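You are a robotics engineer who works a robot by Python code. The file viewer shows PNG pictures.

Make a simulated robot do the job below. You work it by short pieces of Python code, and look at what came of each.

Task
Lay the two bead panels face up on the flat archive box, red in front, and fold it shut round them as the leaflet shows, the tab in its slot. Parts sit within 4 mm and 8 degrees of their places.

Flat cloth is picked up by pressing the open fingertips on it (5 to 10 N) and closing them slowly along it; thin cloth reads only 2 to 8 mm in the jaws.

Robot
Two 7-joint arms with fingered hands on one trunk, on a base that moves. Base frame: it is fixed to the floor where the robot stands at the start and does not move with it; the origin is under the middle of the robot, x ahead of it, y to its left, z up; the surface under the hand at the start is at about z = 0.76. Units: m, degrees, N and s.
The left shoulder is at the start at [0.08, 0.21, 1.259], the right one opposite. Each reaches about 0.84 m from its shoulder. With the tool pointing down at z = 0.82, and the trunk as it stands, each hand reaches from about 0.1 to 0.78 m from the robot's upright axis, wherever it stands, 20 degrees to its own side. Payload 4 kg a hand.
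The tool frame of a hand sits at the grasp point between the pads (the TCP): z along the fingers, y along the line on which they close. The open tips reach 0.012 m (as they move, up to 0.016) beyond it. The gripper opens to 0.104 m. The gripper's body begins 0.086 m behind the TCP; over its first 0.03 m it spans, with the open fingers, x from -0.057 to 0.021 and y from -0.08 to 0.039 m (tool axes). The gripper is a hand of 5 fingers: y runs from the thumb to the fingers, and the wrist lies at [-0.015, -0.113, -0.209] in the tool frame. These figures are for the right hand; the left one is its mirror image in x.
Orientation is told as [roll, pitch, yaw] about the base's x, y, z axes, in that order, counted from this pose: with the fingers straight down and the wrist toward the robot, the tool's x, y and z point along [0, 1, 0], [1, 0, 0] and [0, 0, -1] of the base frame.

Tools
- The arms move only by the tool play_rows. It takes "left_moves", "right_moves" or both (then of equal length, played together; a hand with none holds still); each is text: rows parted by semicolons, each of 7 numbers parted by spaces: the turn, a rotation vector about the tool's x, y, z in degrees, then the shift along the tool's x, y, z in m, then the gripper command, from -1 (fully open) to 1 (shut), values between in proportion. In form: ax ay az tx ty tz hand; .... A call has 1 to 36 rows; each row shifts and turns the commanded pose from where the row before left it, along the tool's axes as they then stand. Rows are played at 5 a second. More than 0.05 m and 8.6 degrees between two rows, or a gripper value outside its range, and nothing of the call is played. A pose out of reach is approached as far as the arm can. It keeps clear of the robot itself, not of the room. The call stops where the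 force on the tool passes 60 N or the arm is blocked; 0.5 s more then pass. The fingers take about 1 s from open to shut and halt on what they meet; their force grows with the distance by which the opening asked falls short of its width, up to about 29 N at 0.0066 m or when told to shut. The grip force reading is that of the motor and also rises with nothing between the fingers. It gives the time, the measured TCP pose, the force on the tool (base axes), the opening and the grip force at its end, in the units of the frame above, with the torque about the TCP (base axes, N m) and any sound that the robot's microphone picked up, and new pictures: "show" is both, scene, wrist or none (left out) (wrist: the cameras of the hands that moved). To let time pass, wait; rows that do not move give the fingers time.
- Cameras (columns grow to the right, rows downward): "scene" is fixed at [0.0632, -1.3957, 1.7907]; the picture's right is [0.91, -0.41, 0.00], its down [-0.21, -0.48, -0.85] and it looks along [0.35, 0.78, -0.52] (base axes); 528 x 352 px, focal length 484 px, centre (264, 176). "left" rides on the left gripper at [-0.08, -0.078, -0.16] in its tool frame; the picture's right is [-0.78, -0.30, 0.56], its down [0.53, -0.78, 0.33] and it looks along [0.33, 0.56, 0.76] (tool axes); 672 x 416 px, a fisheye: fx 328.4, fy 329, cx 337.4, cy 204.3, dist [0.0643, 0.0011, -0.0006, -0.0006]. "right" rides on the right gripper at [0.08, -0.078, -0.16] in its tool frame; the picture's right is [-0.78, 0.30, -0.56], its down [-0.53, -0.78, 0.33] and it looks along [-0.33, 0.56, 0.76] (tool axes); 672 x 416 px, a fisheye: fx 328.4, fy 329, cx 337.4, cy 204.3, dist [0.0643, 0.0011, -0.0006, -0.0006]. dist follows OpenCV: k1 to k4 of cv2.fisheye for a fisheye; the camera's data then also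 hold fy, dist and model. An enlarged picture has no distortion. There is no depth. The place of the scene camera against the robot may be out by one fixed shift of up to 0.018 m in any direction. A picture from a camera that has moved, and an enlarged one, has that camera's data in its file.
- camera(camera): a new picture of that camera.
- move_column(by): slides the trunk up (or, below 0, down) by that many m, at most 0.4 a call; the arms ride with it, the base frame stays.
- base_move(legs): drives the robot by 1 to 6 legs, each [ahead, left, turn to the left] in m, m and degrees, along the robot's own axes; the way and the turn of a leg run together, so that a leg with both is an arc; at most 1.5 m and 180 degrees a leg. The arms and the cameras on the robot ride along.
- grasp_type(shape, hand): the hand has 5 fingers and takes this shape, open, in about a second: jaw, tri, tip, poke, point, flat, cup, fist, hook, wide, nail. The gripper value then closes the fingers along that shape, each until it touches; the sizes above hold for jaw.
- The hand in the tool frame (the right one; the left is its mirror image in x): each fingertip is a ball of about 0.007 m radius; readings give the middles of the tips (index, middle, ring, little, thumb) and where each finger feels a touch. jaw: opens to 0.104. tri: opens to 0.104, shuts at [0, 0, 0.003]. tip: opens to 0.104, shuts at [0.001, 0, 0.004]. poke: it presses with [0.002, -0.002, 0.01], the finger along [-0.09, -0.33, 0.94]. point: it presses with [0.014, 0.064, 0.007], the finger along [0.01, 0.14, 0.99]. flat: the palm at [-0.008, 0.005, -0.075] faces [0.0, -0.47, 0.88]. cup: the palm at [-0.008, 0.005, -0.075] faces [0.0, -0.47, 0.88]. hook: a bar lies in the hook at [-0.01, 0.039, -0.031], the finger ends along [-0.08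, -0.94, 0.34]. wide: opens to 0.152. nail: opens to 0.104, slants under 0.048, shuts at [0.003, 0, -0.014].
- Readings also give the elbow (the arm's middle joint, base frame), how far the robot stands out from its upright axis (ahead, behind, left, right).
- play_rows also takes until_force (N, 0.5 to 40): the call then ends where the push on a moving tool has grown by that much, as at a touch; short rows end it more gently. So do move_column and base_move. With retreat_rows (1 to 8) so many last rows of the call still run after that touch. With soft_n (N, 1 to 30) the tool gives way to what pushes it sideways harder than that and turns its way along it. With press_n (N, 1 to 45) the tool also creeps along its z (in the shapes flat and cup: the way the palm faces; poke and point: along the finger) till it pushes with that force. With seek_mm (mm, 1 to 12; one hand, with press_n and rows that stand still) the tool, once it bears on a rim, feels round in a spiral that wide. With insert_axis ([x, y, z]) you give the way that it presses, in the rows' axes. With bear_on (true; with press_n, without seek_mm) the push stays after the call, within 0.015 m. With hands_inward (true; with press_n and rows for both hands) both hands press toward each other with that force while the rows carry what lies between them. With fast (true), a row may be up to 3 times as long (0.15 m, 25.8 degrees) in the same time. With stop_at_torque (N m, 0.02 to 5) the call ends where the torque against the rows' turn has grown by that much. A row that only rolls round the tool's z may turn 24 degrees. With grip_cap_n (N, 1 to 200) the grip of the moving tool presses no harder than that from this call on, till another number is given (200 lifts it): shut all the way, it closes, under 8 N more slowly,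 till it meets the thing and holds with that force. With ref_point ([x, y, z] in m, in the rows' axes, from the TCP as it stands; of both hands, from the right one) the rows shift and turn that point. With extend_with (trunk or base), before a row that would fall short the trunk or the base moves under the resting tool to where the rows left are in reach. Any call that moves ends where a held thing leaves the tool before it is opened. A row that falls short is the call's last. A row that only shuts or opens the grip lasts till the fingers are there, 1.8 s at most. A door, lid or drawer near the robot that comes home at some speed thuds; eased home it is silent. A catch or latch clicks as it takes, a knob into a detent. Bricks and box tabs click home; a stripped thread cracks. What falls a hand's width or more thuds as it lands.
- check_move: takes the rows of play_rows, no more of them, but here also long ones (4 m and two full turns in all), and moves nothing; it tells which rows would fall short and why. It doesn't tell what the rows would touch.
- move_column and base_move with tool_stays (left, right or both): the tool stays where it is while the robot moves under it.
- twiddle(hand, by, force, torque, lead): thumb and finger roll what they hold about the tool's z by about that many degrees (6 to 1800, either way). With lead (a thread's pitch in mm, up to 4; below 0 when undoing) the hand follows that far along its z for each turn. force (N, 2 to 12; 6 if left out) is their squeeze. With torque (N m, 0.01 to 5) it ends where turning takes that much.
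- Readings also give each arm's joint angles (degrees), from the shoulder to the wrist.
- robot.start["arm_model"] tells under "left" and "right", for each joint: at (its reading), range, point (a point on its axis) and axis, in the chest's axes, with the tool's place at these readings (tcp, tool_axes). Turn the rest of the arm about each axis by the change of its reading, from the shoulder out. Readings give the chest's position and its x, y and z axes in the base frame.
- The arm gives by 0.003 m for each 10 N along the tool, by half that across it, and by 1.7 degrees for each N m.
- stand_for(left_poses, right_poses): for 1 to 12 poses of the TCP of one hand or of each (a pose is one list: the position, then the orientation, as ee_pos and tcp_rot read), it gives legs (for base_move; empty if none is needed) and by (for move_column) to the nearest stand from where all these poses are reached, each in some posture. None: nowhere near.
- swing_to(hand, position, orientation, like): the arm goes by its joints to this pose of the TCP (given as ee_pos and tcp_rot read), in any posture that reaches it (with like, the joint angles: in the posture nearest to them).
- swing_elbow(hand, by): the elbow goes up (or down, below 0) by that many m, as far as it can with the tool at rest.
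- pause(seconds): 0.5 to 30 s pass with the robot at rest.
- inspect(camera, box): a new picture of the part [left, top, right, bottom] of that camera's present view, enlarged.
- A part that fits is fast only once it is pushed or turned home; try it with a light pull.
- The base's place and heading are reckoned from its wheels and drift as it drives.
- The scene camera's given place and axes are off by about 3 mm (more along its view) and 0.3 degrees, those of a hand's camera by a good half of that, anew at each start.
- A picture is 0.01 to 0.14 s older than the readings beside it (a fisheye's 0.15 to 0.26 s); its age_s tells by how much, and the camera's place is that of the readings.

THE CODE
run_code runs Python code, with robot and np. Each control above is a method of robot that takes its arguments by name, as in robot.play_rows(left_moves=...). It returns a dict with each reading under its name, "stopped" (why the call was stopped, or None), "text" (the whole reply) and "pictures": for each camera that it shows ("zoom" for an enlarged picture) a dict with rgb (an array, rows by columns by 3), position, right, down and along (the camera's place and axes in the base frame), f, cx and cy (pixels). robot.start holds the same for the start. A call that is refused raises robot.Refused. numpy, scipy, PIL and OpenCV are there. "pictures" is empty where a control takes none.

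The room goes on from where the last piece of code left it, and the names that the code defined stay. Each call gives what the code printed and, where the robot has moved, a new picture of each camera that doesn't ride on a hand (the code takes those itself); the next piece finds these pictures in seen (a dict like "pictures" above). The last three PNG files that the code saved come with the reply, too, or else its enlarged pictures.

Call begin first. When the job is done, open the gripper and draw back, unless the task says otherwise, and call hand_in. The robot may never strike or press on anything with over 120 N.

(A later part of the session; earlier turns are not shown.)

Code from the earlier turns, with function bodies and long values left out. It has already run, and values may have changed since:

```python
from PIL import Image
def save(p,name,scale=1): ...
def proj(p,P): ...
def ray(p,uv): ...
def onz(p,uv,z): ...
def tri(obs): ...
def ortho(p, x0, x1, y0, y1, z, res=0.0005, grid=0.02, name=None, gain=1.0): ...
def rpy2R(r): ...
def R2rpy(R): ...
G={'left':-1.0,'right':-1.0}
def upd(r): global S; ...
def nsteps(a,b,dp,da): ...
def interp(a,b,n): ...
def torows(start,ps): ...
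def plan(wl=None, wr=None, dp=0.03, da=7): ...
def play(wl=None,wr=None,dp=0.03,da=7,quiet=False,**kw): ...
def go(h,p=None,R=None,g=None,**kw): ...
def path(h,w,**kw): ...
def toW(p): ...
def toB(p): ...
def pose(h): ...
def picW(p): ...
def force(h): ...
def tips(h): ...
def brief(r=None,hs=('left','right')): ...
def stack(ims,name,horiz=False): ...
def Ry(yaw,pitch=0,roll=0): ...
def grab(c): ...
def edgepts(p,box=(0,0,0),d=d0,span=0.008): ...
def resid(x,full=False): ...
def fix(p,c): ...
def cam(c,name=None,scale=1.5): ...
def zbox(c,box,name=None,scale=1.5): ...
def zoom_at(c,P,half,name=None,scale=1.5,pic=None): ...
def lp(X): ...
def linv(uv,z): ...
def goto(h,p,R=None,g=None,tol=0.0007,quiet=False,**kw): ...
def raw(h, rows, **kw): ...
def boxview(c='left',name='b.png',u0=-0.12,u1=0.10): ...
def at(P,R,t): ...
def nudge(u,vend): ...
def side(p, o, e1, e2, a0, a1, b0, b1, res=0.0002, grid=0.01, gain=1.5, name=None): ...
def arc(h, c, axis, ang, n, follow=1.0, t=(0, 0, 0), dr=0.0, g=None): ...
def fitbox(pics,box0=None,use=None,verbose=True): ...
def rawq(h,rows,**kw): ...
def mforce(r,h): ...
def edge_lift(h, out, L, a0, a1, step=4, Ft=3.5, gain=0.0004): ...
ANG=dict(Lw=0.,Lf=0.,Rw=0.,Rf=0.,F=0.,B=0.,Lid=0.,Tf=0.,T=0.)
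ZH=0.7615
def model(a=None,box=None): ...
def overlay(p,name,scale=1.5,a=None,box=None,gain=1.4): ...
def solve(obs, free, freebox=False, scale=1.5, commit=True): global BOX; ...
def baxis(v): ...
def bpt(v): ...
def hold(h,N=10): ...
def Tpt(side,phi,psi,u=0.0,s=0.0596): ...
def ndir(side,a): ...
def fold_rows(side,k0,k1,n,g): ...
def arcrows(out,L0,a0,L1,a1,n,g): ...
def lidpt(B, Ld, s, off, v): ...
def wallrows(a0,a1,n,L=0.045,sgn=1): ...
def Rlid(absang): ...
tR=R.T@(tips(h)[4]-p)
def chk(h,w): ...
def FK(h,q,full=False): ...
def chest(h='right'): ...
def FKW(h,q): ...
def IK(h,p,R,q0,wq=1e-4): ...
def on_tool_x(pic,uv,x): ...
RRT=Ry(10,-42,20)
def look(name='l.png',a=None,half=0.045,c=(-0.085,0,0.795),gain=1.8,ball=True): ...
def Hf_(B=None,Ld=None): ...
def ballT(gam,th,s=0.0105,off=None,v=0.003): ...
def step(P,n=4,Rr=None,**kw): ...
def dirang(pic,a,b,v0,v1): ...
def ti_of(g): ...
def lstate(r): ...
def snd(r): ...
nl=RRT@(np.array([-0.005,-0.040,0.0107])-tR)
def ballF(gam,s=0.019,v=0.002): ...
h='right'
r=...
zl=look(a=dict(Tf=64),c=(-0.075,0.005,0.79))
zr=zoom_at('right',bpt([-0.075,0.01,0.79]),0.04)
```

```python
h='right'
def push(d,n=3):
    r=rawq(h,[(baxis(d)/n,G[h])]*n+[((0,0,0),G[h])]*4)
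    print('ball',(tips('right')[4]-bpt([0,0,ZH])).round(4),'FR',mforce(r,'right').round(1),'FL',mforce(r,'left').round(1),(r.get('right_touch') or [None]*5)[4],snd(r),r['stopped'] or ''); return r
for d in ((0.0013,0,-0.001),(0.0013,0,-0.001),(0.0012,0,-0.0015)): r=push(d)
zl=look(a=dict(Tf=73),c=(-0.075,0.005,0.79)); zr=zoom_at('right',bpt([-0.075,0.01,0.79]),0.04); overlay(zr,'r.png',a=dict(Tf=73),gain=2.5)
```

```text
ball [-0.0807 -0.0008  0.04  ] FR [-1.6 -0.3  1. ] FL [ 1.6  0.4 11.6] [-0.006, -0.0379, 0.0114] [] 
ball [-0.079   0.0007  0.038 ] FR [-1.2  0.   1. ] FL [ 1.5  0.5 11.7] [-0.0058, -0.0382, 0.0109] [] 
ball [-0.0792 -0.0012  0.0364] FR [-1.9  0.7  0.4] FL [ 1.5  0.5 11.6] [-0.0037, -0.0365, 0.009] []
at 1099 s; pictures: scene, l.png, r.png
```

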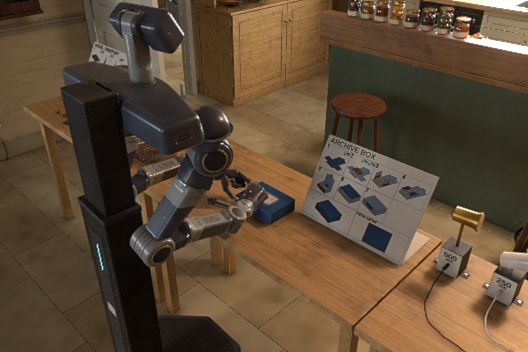

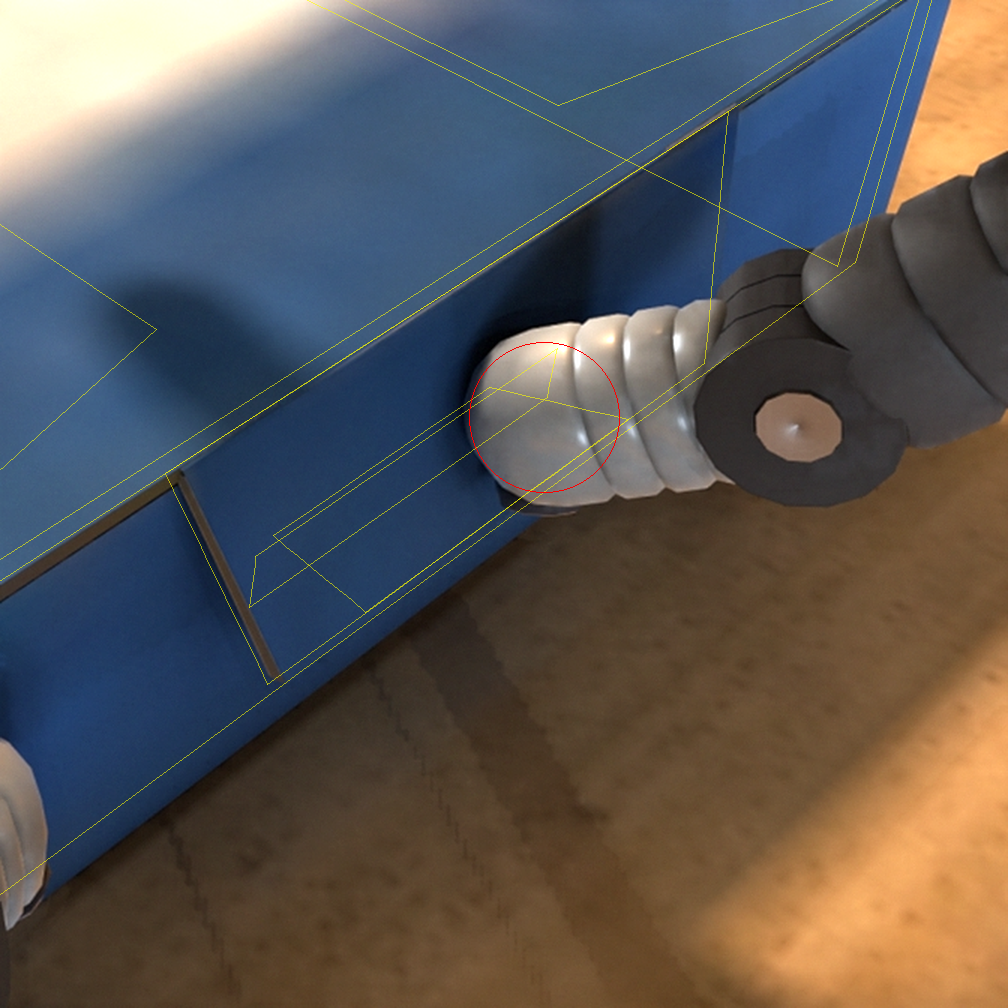

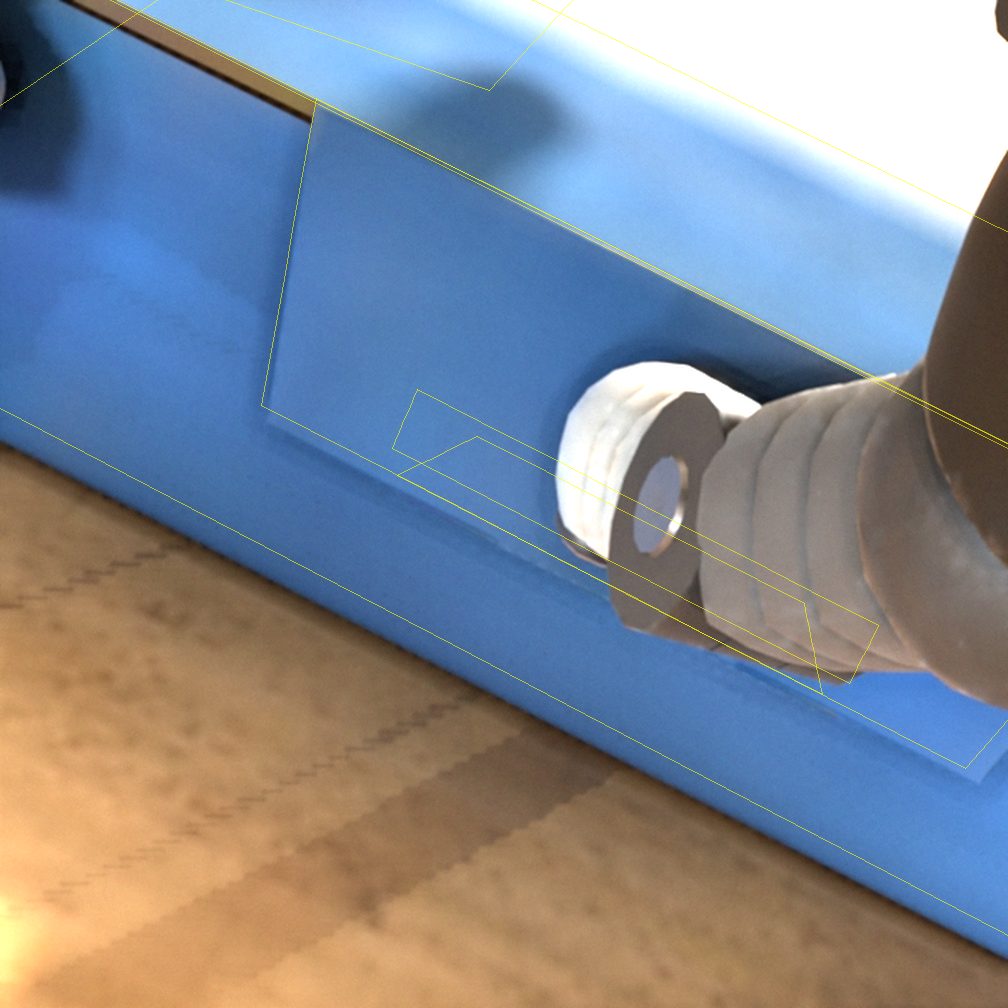

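```python
for d in ((0.001,0,-0.0018),(0.001,0,-0.0018),(0.001,0,-0.0015),(0.001,0,-0.001)):
    r=push(d)
    if mforce(r,'right')[0]<-5 or snd(r): break
print(r['text'])
zl=look(a=dict(Tf=88),c=(-0.075,0.005,0.79)); zr=zoom_at('right',bpt([-0.075,0.01,0.79]),0.04); overlay(zr,'r.png',a=dict(Tf=88),gain=2.5)
```

```text
ball [-0.0775 -0.001   0.0358] FR [-2.4  0.3  0.9] FL [ 1.9  0.4 11.7] [-0.003, -0.0307, 0.0068] [] 
ball [-0.0776  0.0005  0.0347] FR [-1.4 -0.1  1.2] FL [ 1.5 -0.2 11.6] [-0.0023, -0.032, 0.0064] ['heard: click'] 
t: 1102.4
left_ee_pos: [0.6112, -0.0106, 0.8044]
left_tcp_rot: [-40.5, -20.3, -1.0]
left_wrist_force: [1.3, 0.4, 12.6]
left_mean force: [1.48, 0.25, 11.55]
left_moment: [-0.06, -0.41, 0.05]
left_width: 0.0702
left_grasp_force: 12.0
left_shape: nail
left_fingertips: [[-0.0013, 0.0336, 0.0022], [0.0094, -0.0019, -0.0588], [0.0251, -0.0044, -0.0663], [0.0368, -0.0049, -0.071], [-0.0024, -0.0257, 0.0019]]
left_touch: [[0.0033, 0.0345, 0.0092], -, -, -, [0.0024, -0.0187, 0.0022]]
left_joint angles: [0.8, -11.8, 5.5, 95.2, 70.5, -59.2, -44.3]
left_elbow: [0.1817, 0.0156, 0.9191]
right_ee_pos: [0.6329, -0.0693, 0.8214]
right_tcp_rot: [19.8, -42.0, 28.7]
right_wrist_force: [-1.4, -1.5, 0.8]
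right_mean force: [-1.3, -0.5, 1.15]
right_moment: [-0.06, 0.05, -0.02]
right_width: 0.0553
right_grasp_force: 0.0
right_shape: tip
right_fingertips: [[0.0004, 0.034, 0.0024], [-0.0094, -0.004, -0.0467], [-0.0255, -0.0073, -0.055], [-0.0353, -0.0078, -0.0621], [0.0013, -0.0355, 0.0026]]
right_touch: [-, -, -, -, [-0.0023, -0.032, 0.0064]]
right_joint angles: [21.4, -31.7, -24.9, 100.4, 97.4, -23.2, -101.3]
right_elbow: [0.217, -0.3533, 0.963]
right joints allow a turn about the tool's z of: [10.0, -190.0]
trunk travel left (down, up): [-0.584, 0.256]
robot x, y, heading: [0.2519, -0.1806, 18.3]
stands out: [0.449, 0.27, 0.298, 0.293]
chest position: [0.2485, -0.1808, 1.2083]
chest axes: [[0.9493, 0.3144, 0.0002], [-0.3144, 0.9493, -0.0002], [-0.0003, 0.0002, 1.0]]
heard: click
at 1102 s; pictures: scene, l.png, r.png
```

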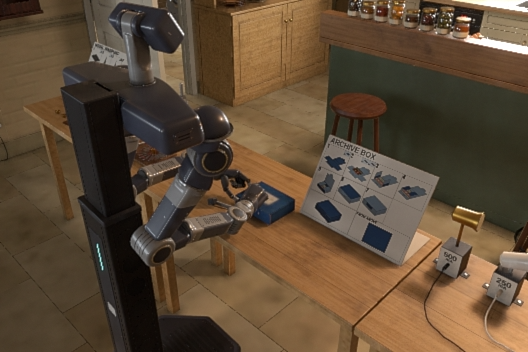

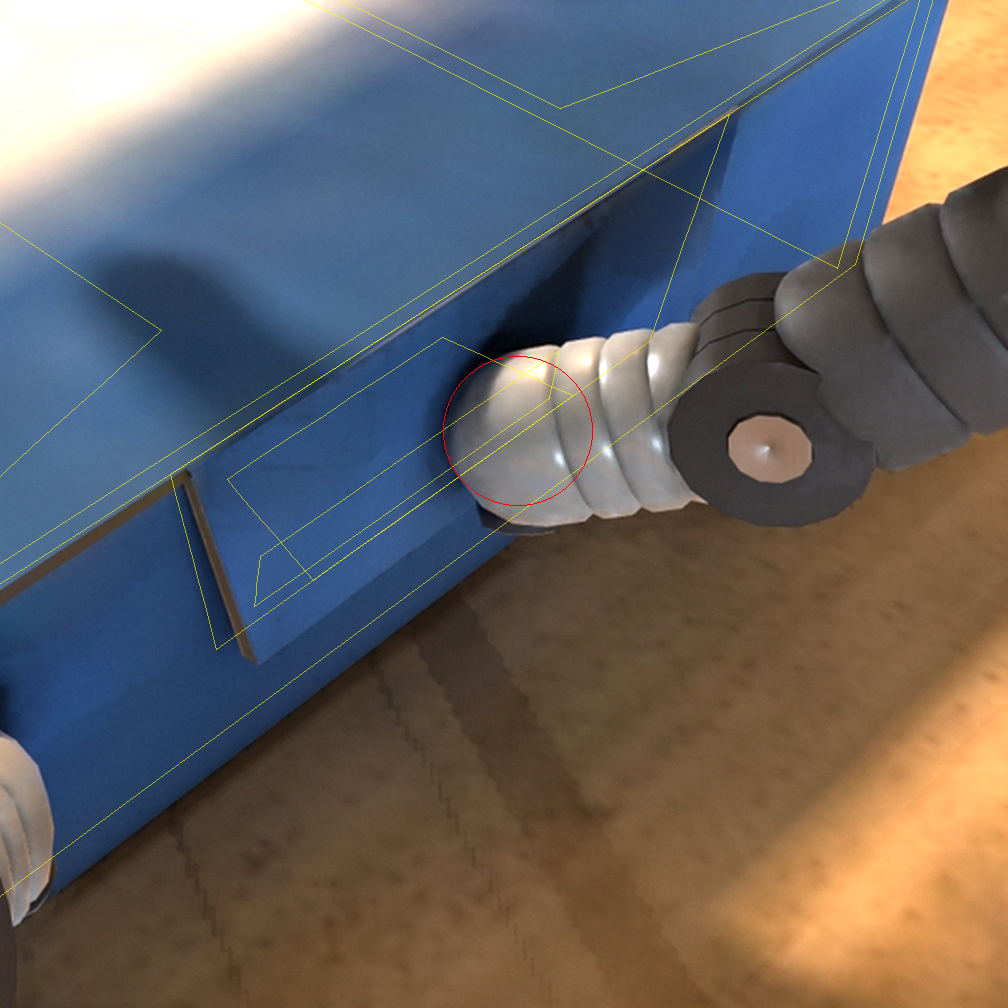

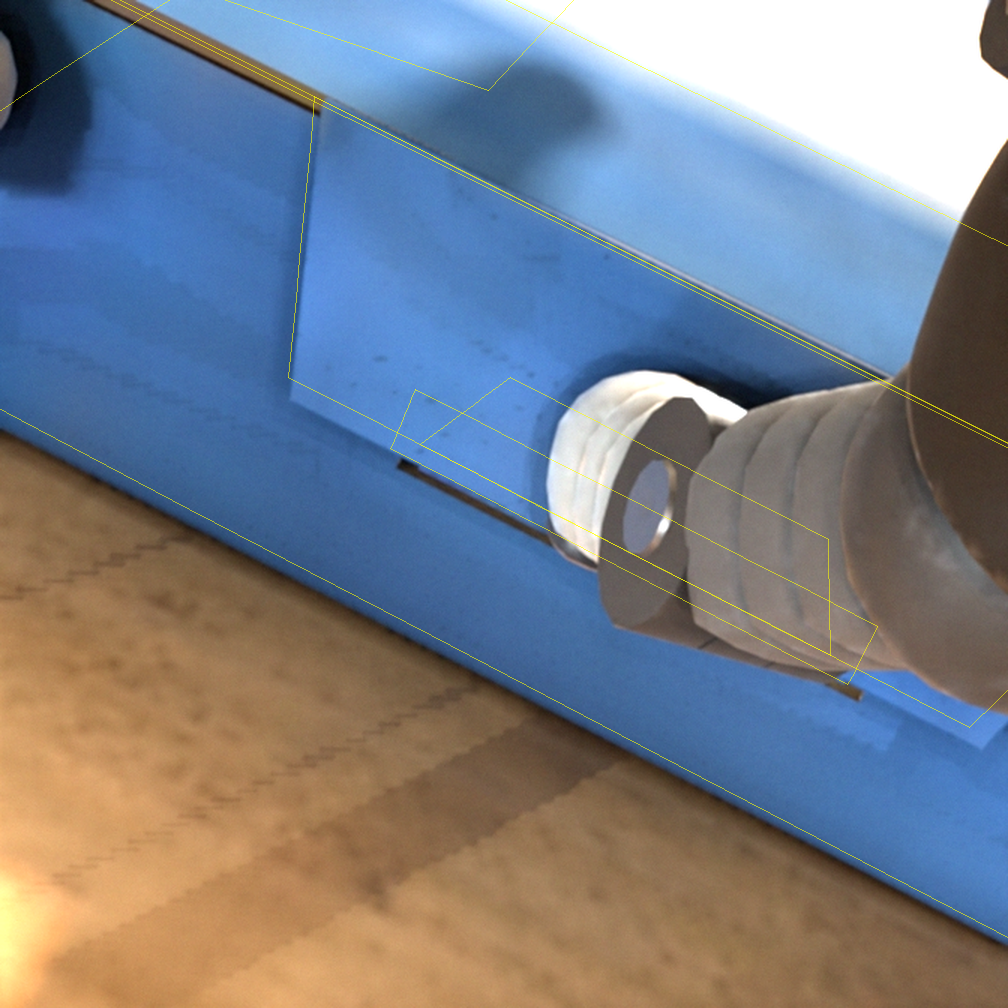

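```python
for d in ((0.0008,0,-0.0015),(0.0008,0,-0.0015),(0.0008,0,-0.001),(0.0006,0,-0.0005),(0.0006,0,0),(0.0006,0,0)):
    r=push(d)
    if mforce(r,'right')[0]<-3.8: break
zl=look(a=dict(Tf=90),c=(-0.075,0.005,0.79)); zr=zoom_at('right',bpt([-0.075,0.01,0.79]),0.04); overlay(zr,'r.png',a=dict(Tf=90),gain=2.5)
```

```text
ball [-0.0767  0.0008  0.032 ] FR [-2.4 -0.8  2.1] FL [ 2.4  0.4 11.8] [-0.0015, -0.0316, 0.0064] [] 
ball [-0.0764  0.0019  0.0308] FR [-4.5 -0.9  3.4] FL [ 2.6  0.4 11. ] [-0.0014, -0.0316, 0.0071] []
at 1105 s; pictures: scene, l.png, r.png
```

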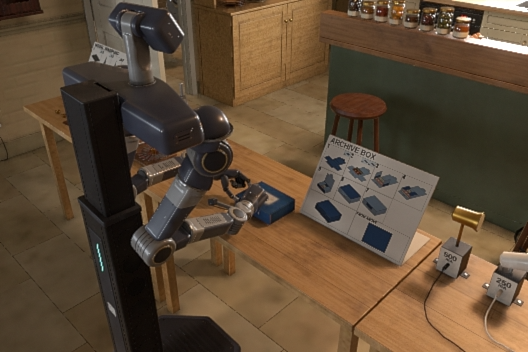

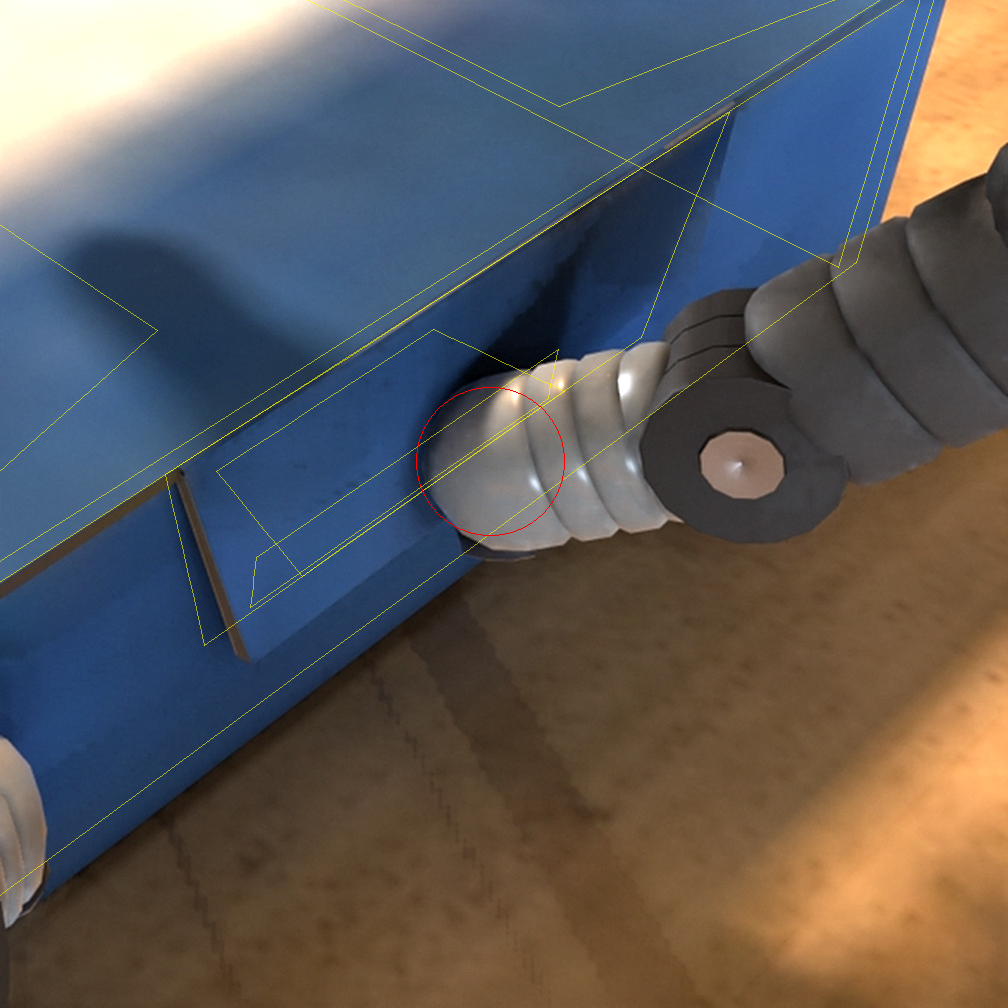

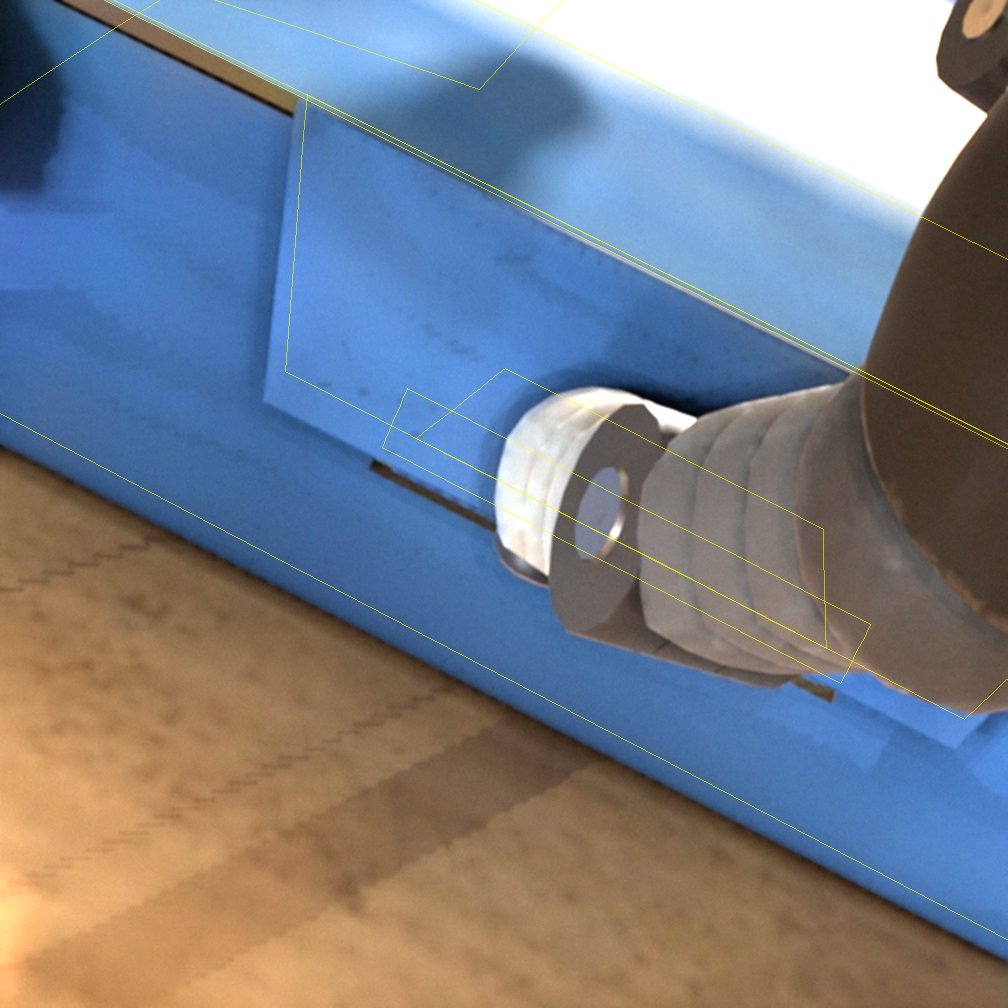

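```python
r=push((0.0003,0,0.0012))
ims=[]
for k in range(3):
    r=push((0.001,0,0.0))
    z=zoom_at('left',bpt([-0.071,0.038,0.795]),0.022); ims.append(z)
    if mforce(r,'right')[0]<-7: break
W_=Image.new('RGB',(672*len(ims),672))
for i,z in enumerate(ims): W_.paste(overlay(z,None,scale=1.0,gain=2.2,a=dict(Tf=90)),(672*i,0))
W_.save('l.png')
```

```text
ball [-0.0777  0.0013  0.0321] FR [-4.1  0.1  1.6] FL [ 2.7  0.3 11.3] [-0.0012, -0.0327, 0.0076] [] 
ball [-0.0761  0.0005  0.0299] FR [-4.8 -0.5  1.1] FL [ 2.6  0.5 11.1] [-0.0013, -0.032, 0.0069] [] 
ball [-0.0772  0.001   0.0313] FR [-5.3 -1.   1. ] FL [ 3.1  0.3 11. ] [-0.0023, -0.0318, 0.0076] [] 
ball [-0.0752  0.0016  0.0301] FR [-5.2 -1.8  1.7] FL [ 3.5  0.5 11.1] [-0.0008, -0.0321, 0.0068] []
at 1111 s; pictures: scene
```

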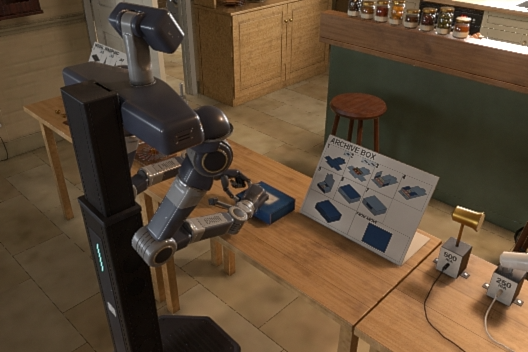

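```python
overlay(ims[0],'r0.png',scale=1.2,gain=2.2,a=dict(Tf=90)); overlay(ims[-1],'r1.png',scale=1.2,gain=2.2,a=dict(Tf=90))
zl=look(a=dict(Tf=90),c=(-0.07,0.0,0.79),half=0.08)
```

```text
at 1111 s; pictures: r0.png, r1.png, l.png
```

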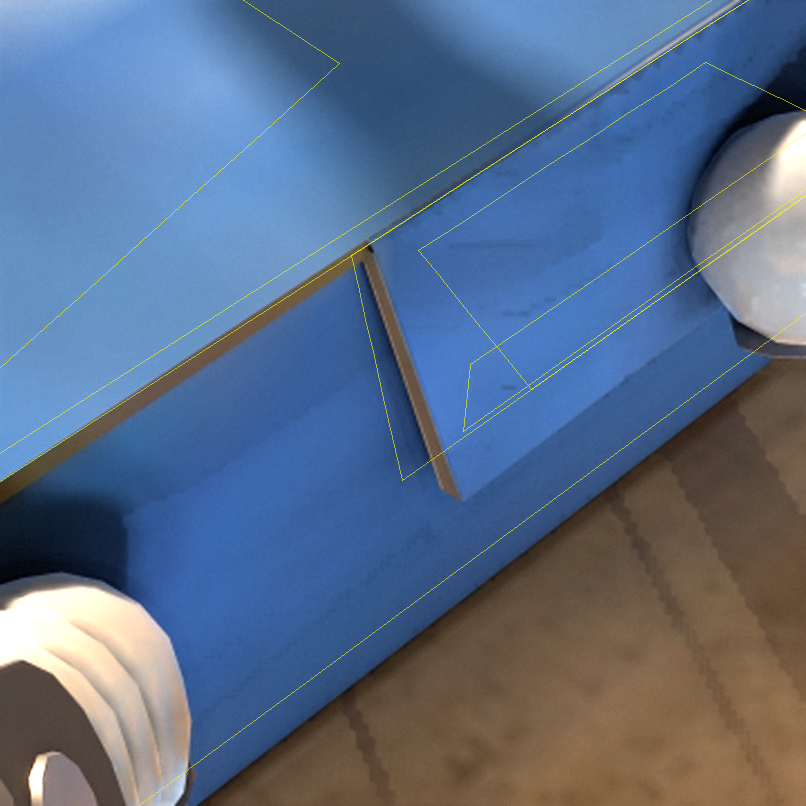

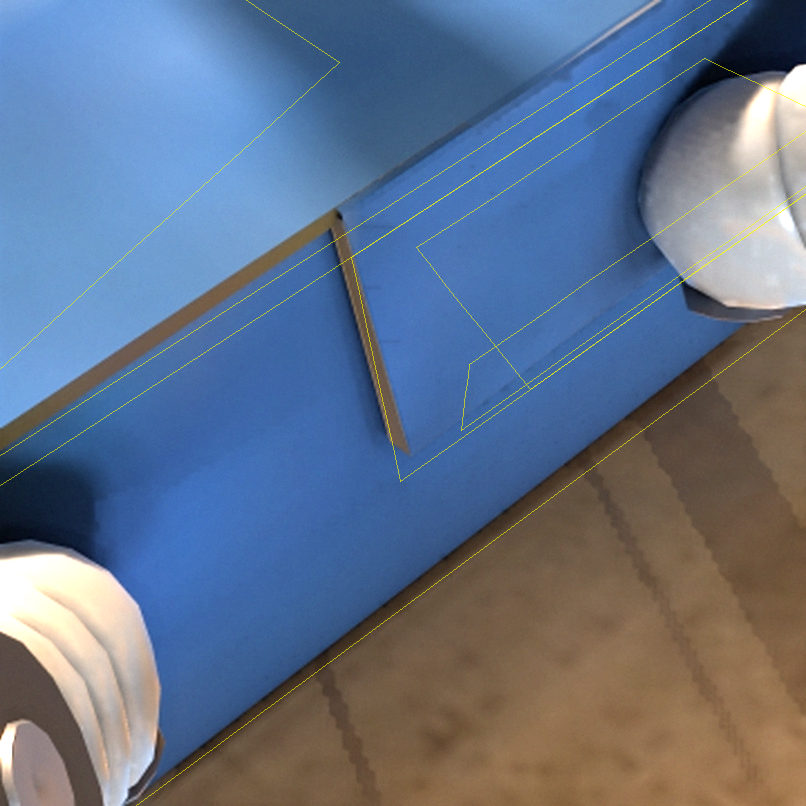

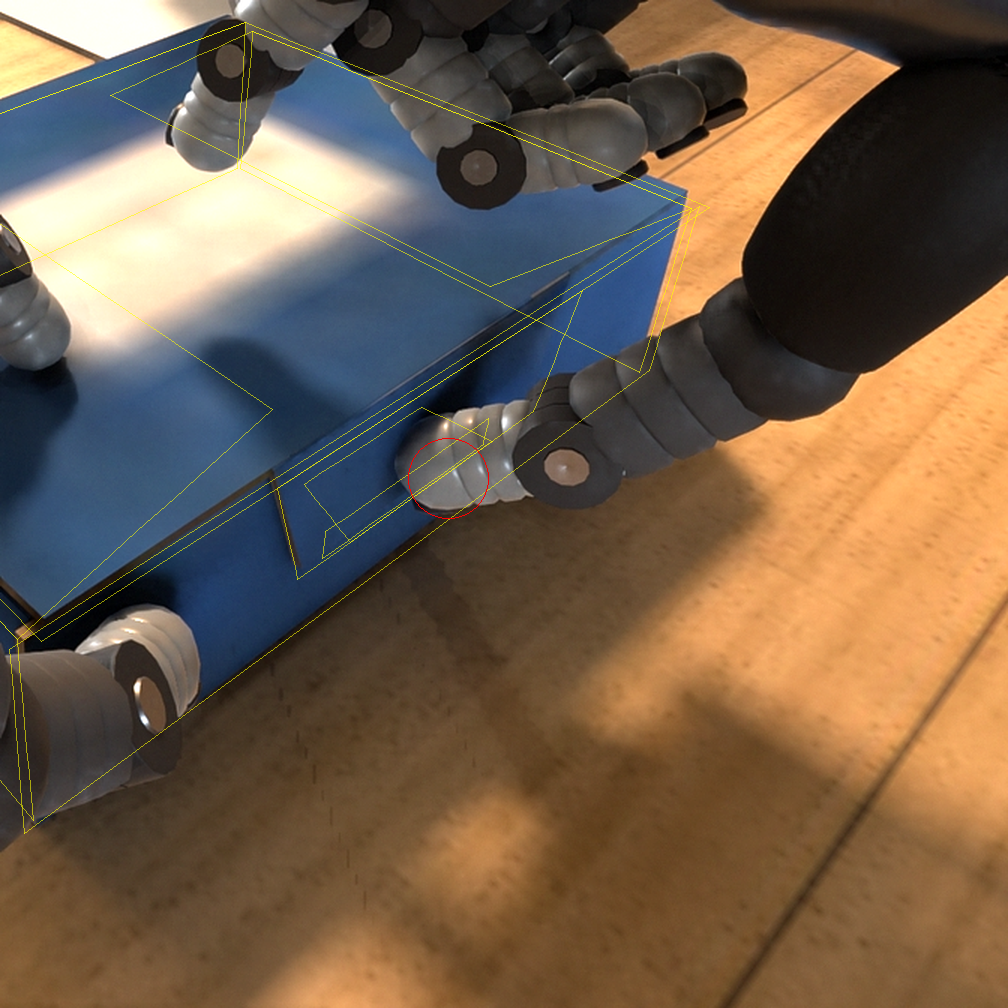

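```python
def flapang(name=None):
    z=zoom_at('left',bpt([-0.071,0.038,0.795]),0.022)
    if name: overlay(z,name,scale=1.2,gain=2.2,a=dict(Tf=90))
    return z
for k in range(2):
    r=upd(robot.pause(seconds=30)); print(mforce(r,'right').round(1),mforce(r,'left').round(1),snd(r))
z1=flapang('r0.png')
h='right'
r=rawq(h,[(baxis((-0.001,0,0)),G[h])]*5+[(baxis((-0.003,-0.002,0)),G[h])]*6+[((0,0,0),G[h])]*3); print(mforce(r,'right').round(1),mforce(r,'left').round(1),snd(r))
r=upd(robot.pause(seconds=3)); print(snd(r))
z2=flapang('r1.png')
zr=zoom_at('right',bpt([-0.07,0.005,0.79]),0.045); overlay(zr,'r.png',a=dict(Tf=90),gain=2.5)
```

```text
[-3.8 -0.9  0.8] [ 3.2  0.7 11.2] []
[-2.9 -1.1  0.6] [ 2.7  1.  11.4] []
[-0.2  0.3 -0. ] [ 1.6  0.7 11.6] []
[]
at 1177 s; pictures: scene, r0.png, r1.png, r.png
```

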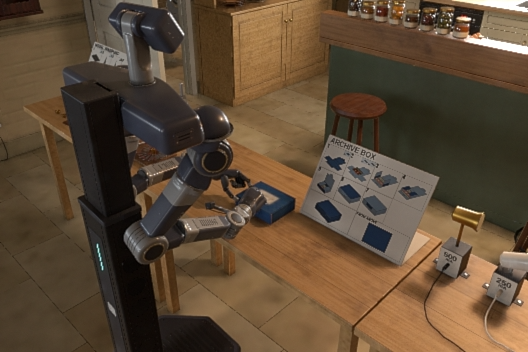

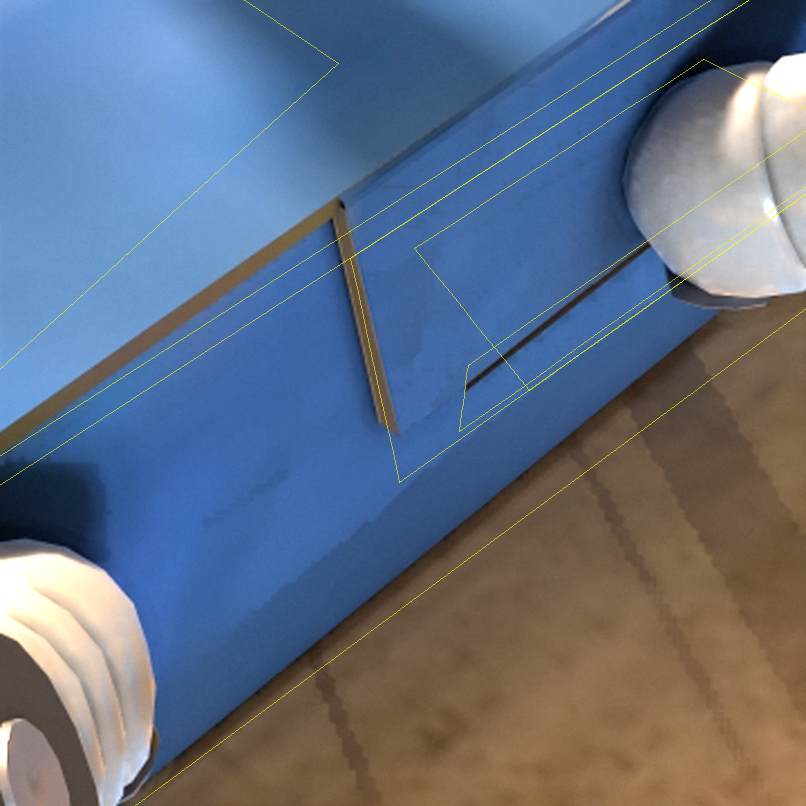

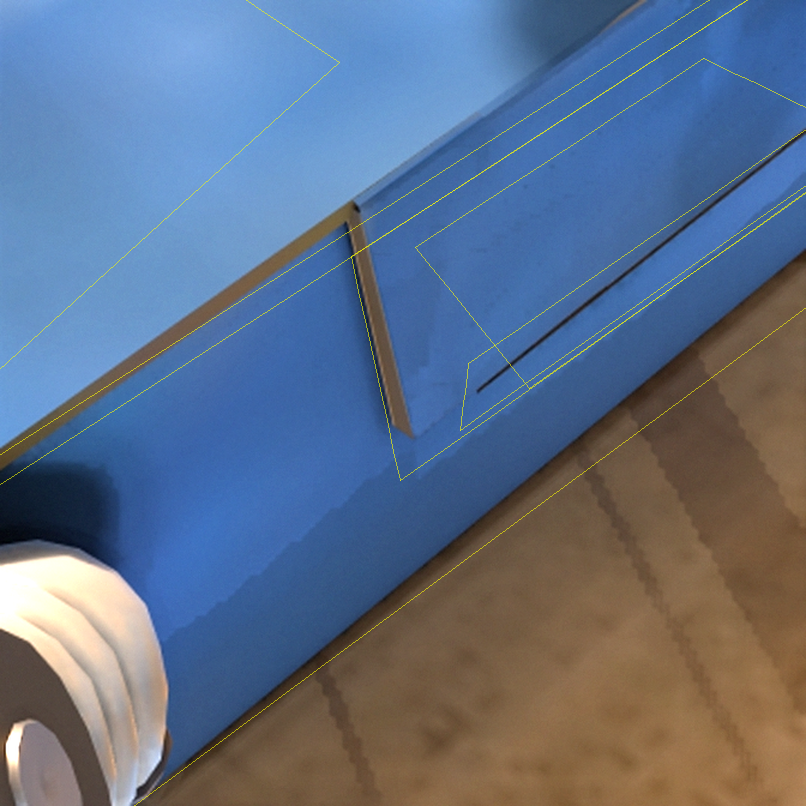

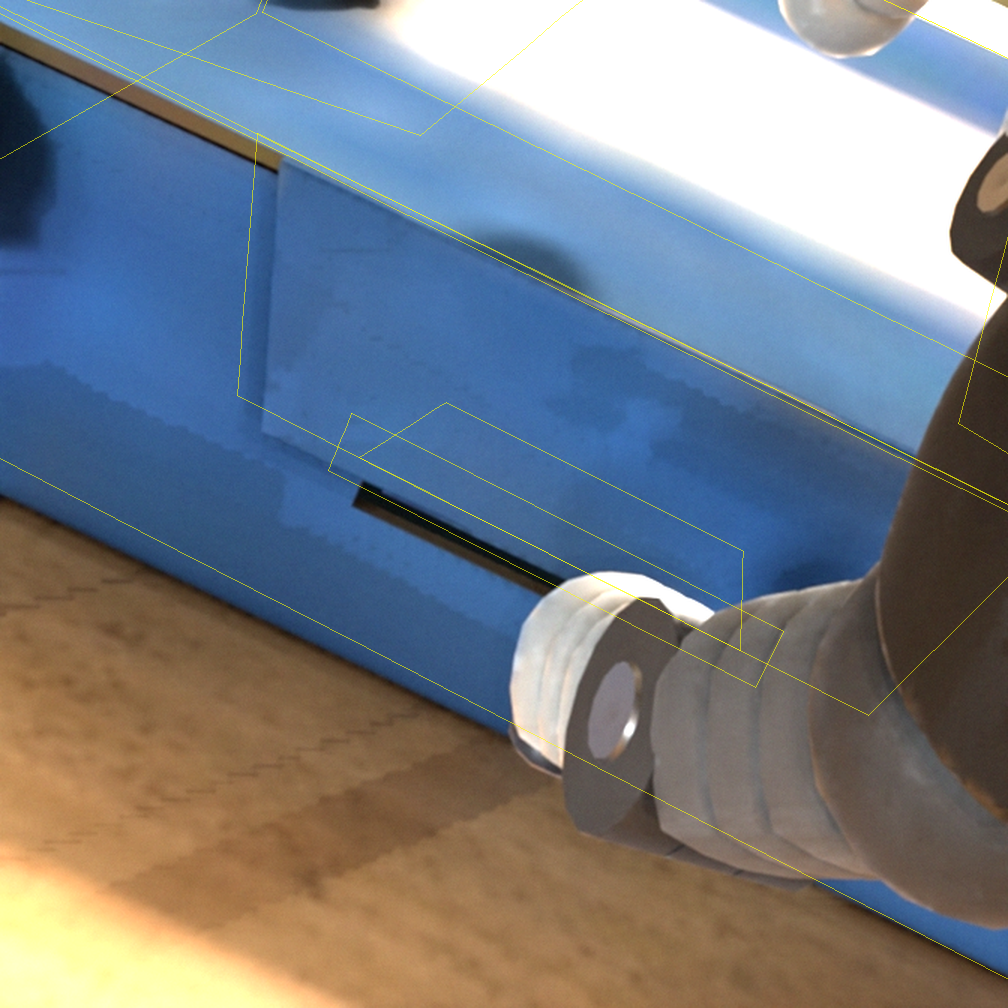

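```python
h='right'
r=rawq(h,[((-0.005,-0.008,0.004),G[h])]*6)
h='left'
r=upd(robot.pause(seconds=0.6)); f=lstate(r)
for i in range(10):
    d=np.array([np.clip(f[0]*0.0002,-0.0008,0.0008),np.clip(f[1]*0.0002,-0.001,0.001),np.clip((f[2]-0.5)*0.00025,-0.001,0.0015)])
    r=rawq(h,[(d,G[h])]+[((0,0,0),G[h])]*3); f=lstate(r)
    if f[2]<2.2: break
p,R=pose(h)
r=rawq(h,[(-R[:,1]*0.002+np.array([0,0,0.0015]),-0.45)]*3+[((0,0,0),-0.45)]*3); f=lstate(r); print(snd(r))
r=rawq(h,[((-0.001,0.001,0.003),-0.5)]*4+[((0,0,0),-0.5)]*3); f=lstate(r); print(snd(r))
r=upd(robot.pause(seconds=3)); print(snd(r))
pL=cam('left'); overlay(pL,'l.png',a=dict(Tf=90)); zr=zoom_at('right',bpt([-0.05,0.0,0.79]),0.11); overlay(zr,'r.png',a=dict(Tf=90),gain=2.)
```

```text
g -0.07 w 0.0703 idx [-0.0254  0.0531  0.0529] thumb [-0.0783  0.0708  0.0329] F [ 1.1  0.6 12.2] grip 12.1 touch [[0.0026, 0.035, 0.0089], [0.0018, -0.0208, 0.0021]] 
g -0.07 w 0.0701 idx [-0.0264  0.0531  0.0524] thumb [-0.0782  0.0708  0.0333] F [ 1.2  0.7 10.5] grip 11.5 touch [[0.0022, 0.0357, 0.0095], [0.0026, -0.0207, 0.0017]] 
g -0.07 w 0.0701 idx [-0.0266  0.0529  0.0525] thumb [-0.0783  0.0707  0.0336] F [ 2.  -0.2  8.4] grip 11.5 touch [[0.003, 0.0352, 0.0087], [0.0027, -0.0202, 0.0021]] 
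g -0.07 w 0.0701 idx [-0.0273  0.0534  0.0546] thumb [-0.0783  0.0712  0.0349] F [ 1.3 -0.4  7.4] grip 11.4 touch [[0.0031, 0.0337, 0.0097], [0.0024, -0.0202, 0.0023]] 
g -0.07 w 0.0701 idx [-0.0282  0.0516  0.0539] thumb [-0.0775  0.0708  0.0339] F [ 0.7 -0.1  6.6] grip 12.0 touch [[0.0032, 0.0308, 0.0089], [0.002, -0.0209, 0.0022]] 
g -0.07 w 0.0701 idx [-0.0283  0.052   0.0543] thumb [-0.0778  0.0712  0.0345] F [ 0.9 -1.2  3.9] grip 11.5 touch [[0.0031, 0.0309, 0.0093], [0.0024, -0.0202, 0.0022]] 
g -0.07 w 0.0701 idx [-0.0308  0.0547  0.0542] thumb [-0.0782  0.0721  0.0357] F [ 0.4 -0.6  3.2] grip 12.2 touch [[0.0047, 0.029, 0.0098], [0.002, -0.0203, 0.0018]] 
g -0.07 w 0.0701 idx [-0.0308  0.0547  0.0542] thumb [-0.0782  0.0721  0.0357] F [ 0.6 -0.4  3. ] grip 11.9 touch [[0.0041, 0.0291, 0.0092], [0.0019, -0.0194, 0.0019]] 
g -0.07 w 0.0699 idx [-0.0308  0.0552  0.0555] thumb [-0.0786  0.0721  0.0374] F [ 0.6 -0.6  2.2] grip 11.8 touch [[0.0036, 0.0278, 0.008], [0.0022, -0.02, 0.0019]] 
g -0.45 w 0.076 idx [-0.0208  0.0504  0.0603] thumb [-0.1013  0.0801  0.0319] F [-0.   0.2  0.3] grip 0.1 touch [None, None] 
[]
g -0.5 w 0.0775 idx [-0.0234  0.0534  0.0717] thumb [-0.1058  0.0843  0.0413] F [-0.1 -0.3  0. ] grip 0.2 touch [None, None] 
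[]
[]
at 1193 s; pictures: scene, l.png, r.png
```

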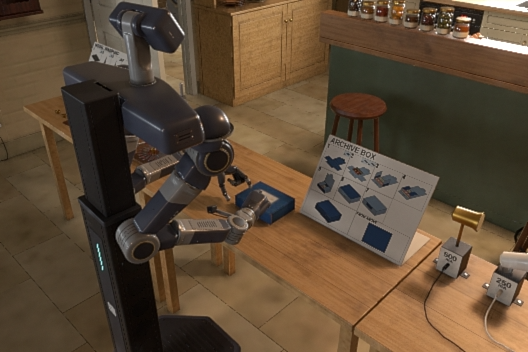

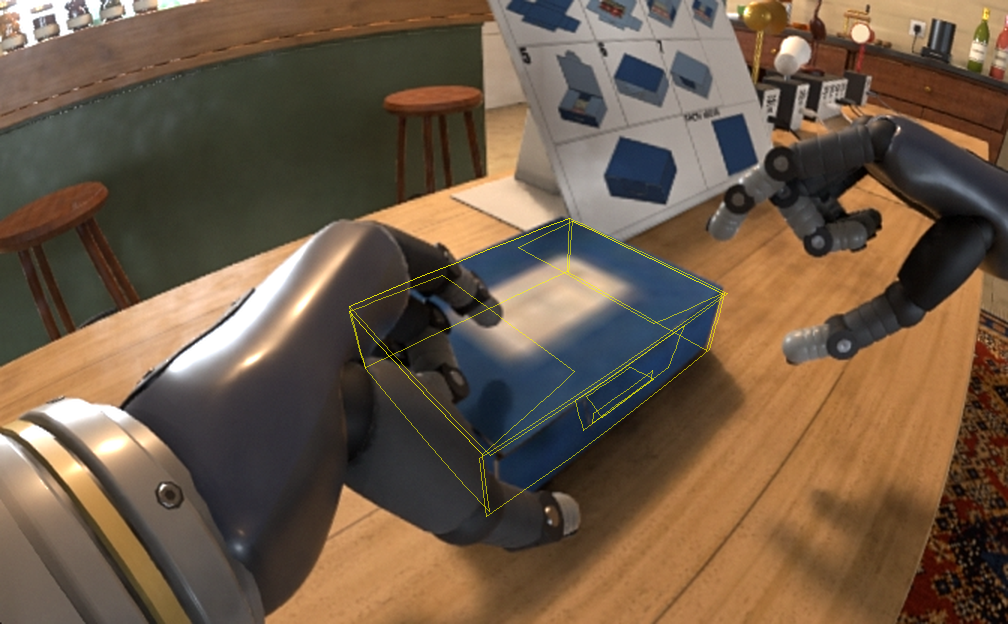

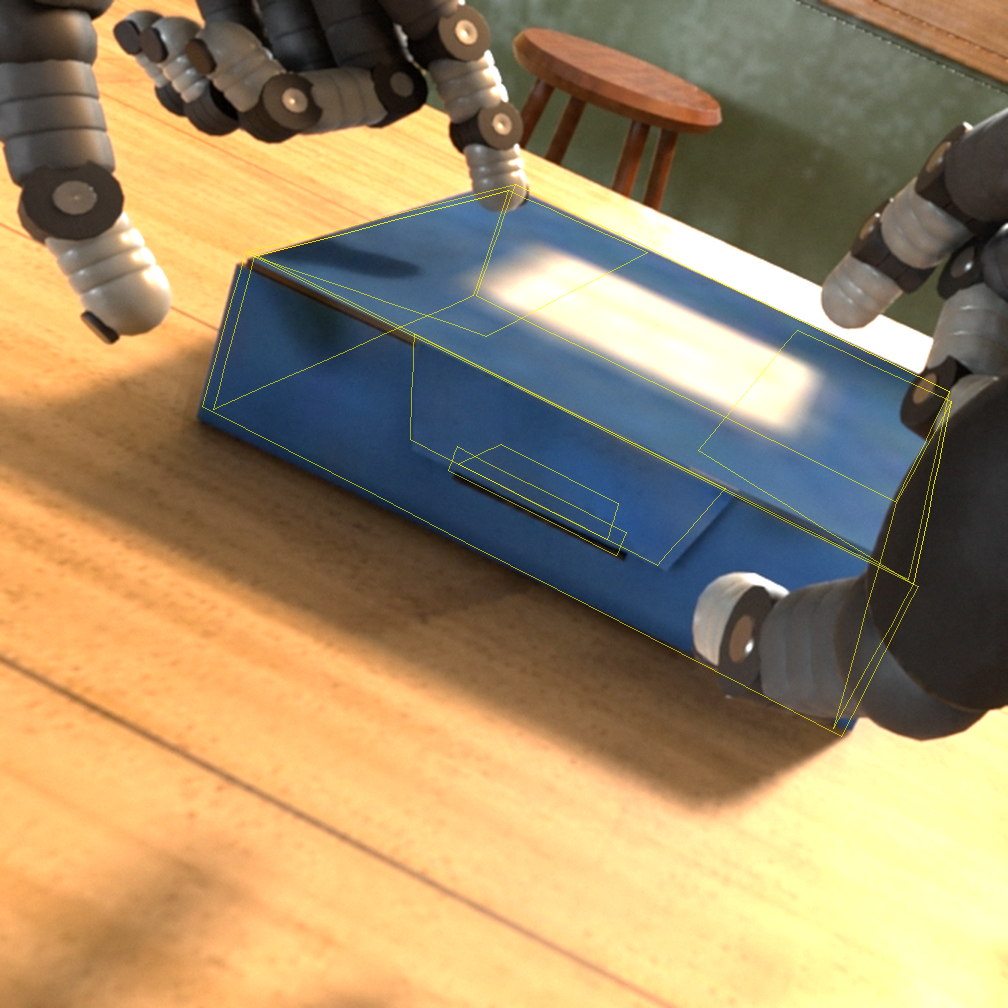

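```python
pl,Rl=pose('left'); pr,Rr=pose('right')
r=play([(pl+[-0.01,0.02,0.03],Rl,None),(np.array([-0.02,0.20,0.83]),Ry(-35,-10,-45),None)],[(pr+[-0.005,-0.02,0.02],Rr,None),(np.array([-0.07,-0.20,0.84]),Ry(25,-15,40),None)],dp=0.015,da=5)
ANG.update(Tf=90,T=90)
pL=cam('left'); overlay(pL,'l0.png')
zl=zoom_at('left',bpt([-0.01,0.05,0.785]),0.11,pic=pL); overlay(zl,'l.png',gain=2.)
pR=cam('right'); zr=zoom_at('right',bpt([-0.01,-0.04,0.785]),0.12,pic=pR); overlay(zr,'r.png',gain=2.)
```

```text
left p [-0.0186  0.1989  0.8299] rpy [-45. -10. -35.] F [-0.3  0.1  0. ] M [ 0.01 -0.    0.03] w 0.0777 g 0.0 J [14.4, 15.5, 21.6, 77.5, 56.9, -108.4, -46.0]
right p [-0.0686 -0.2006  0.841 ] rpy [ 39.9 -14.9  24.5] F [-0.7 -0.1  0.8] M [0.03 0.02 0.01] w 0.0552 g 0.0 J [0.2, 1.6, 45.3, 94.2, 63.5, -105.9, -48.3]
at 1196 s; pictures: scene, l0.png, l.png, r.png
```

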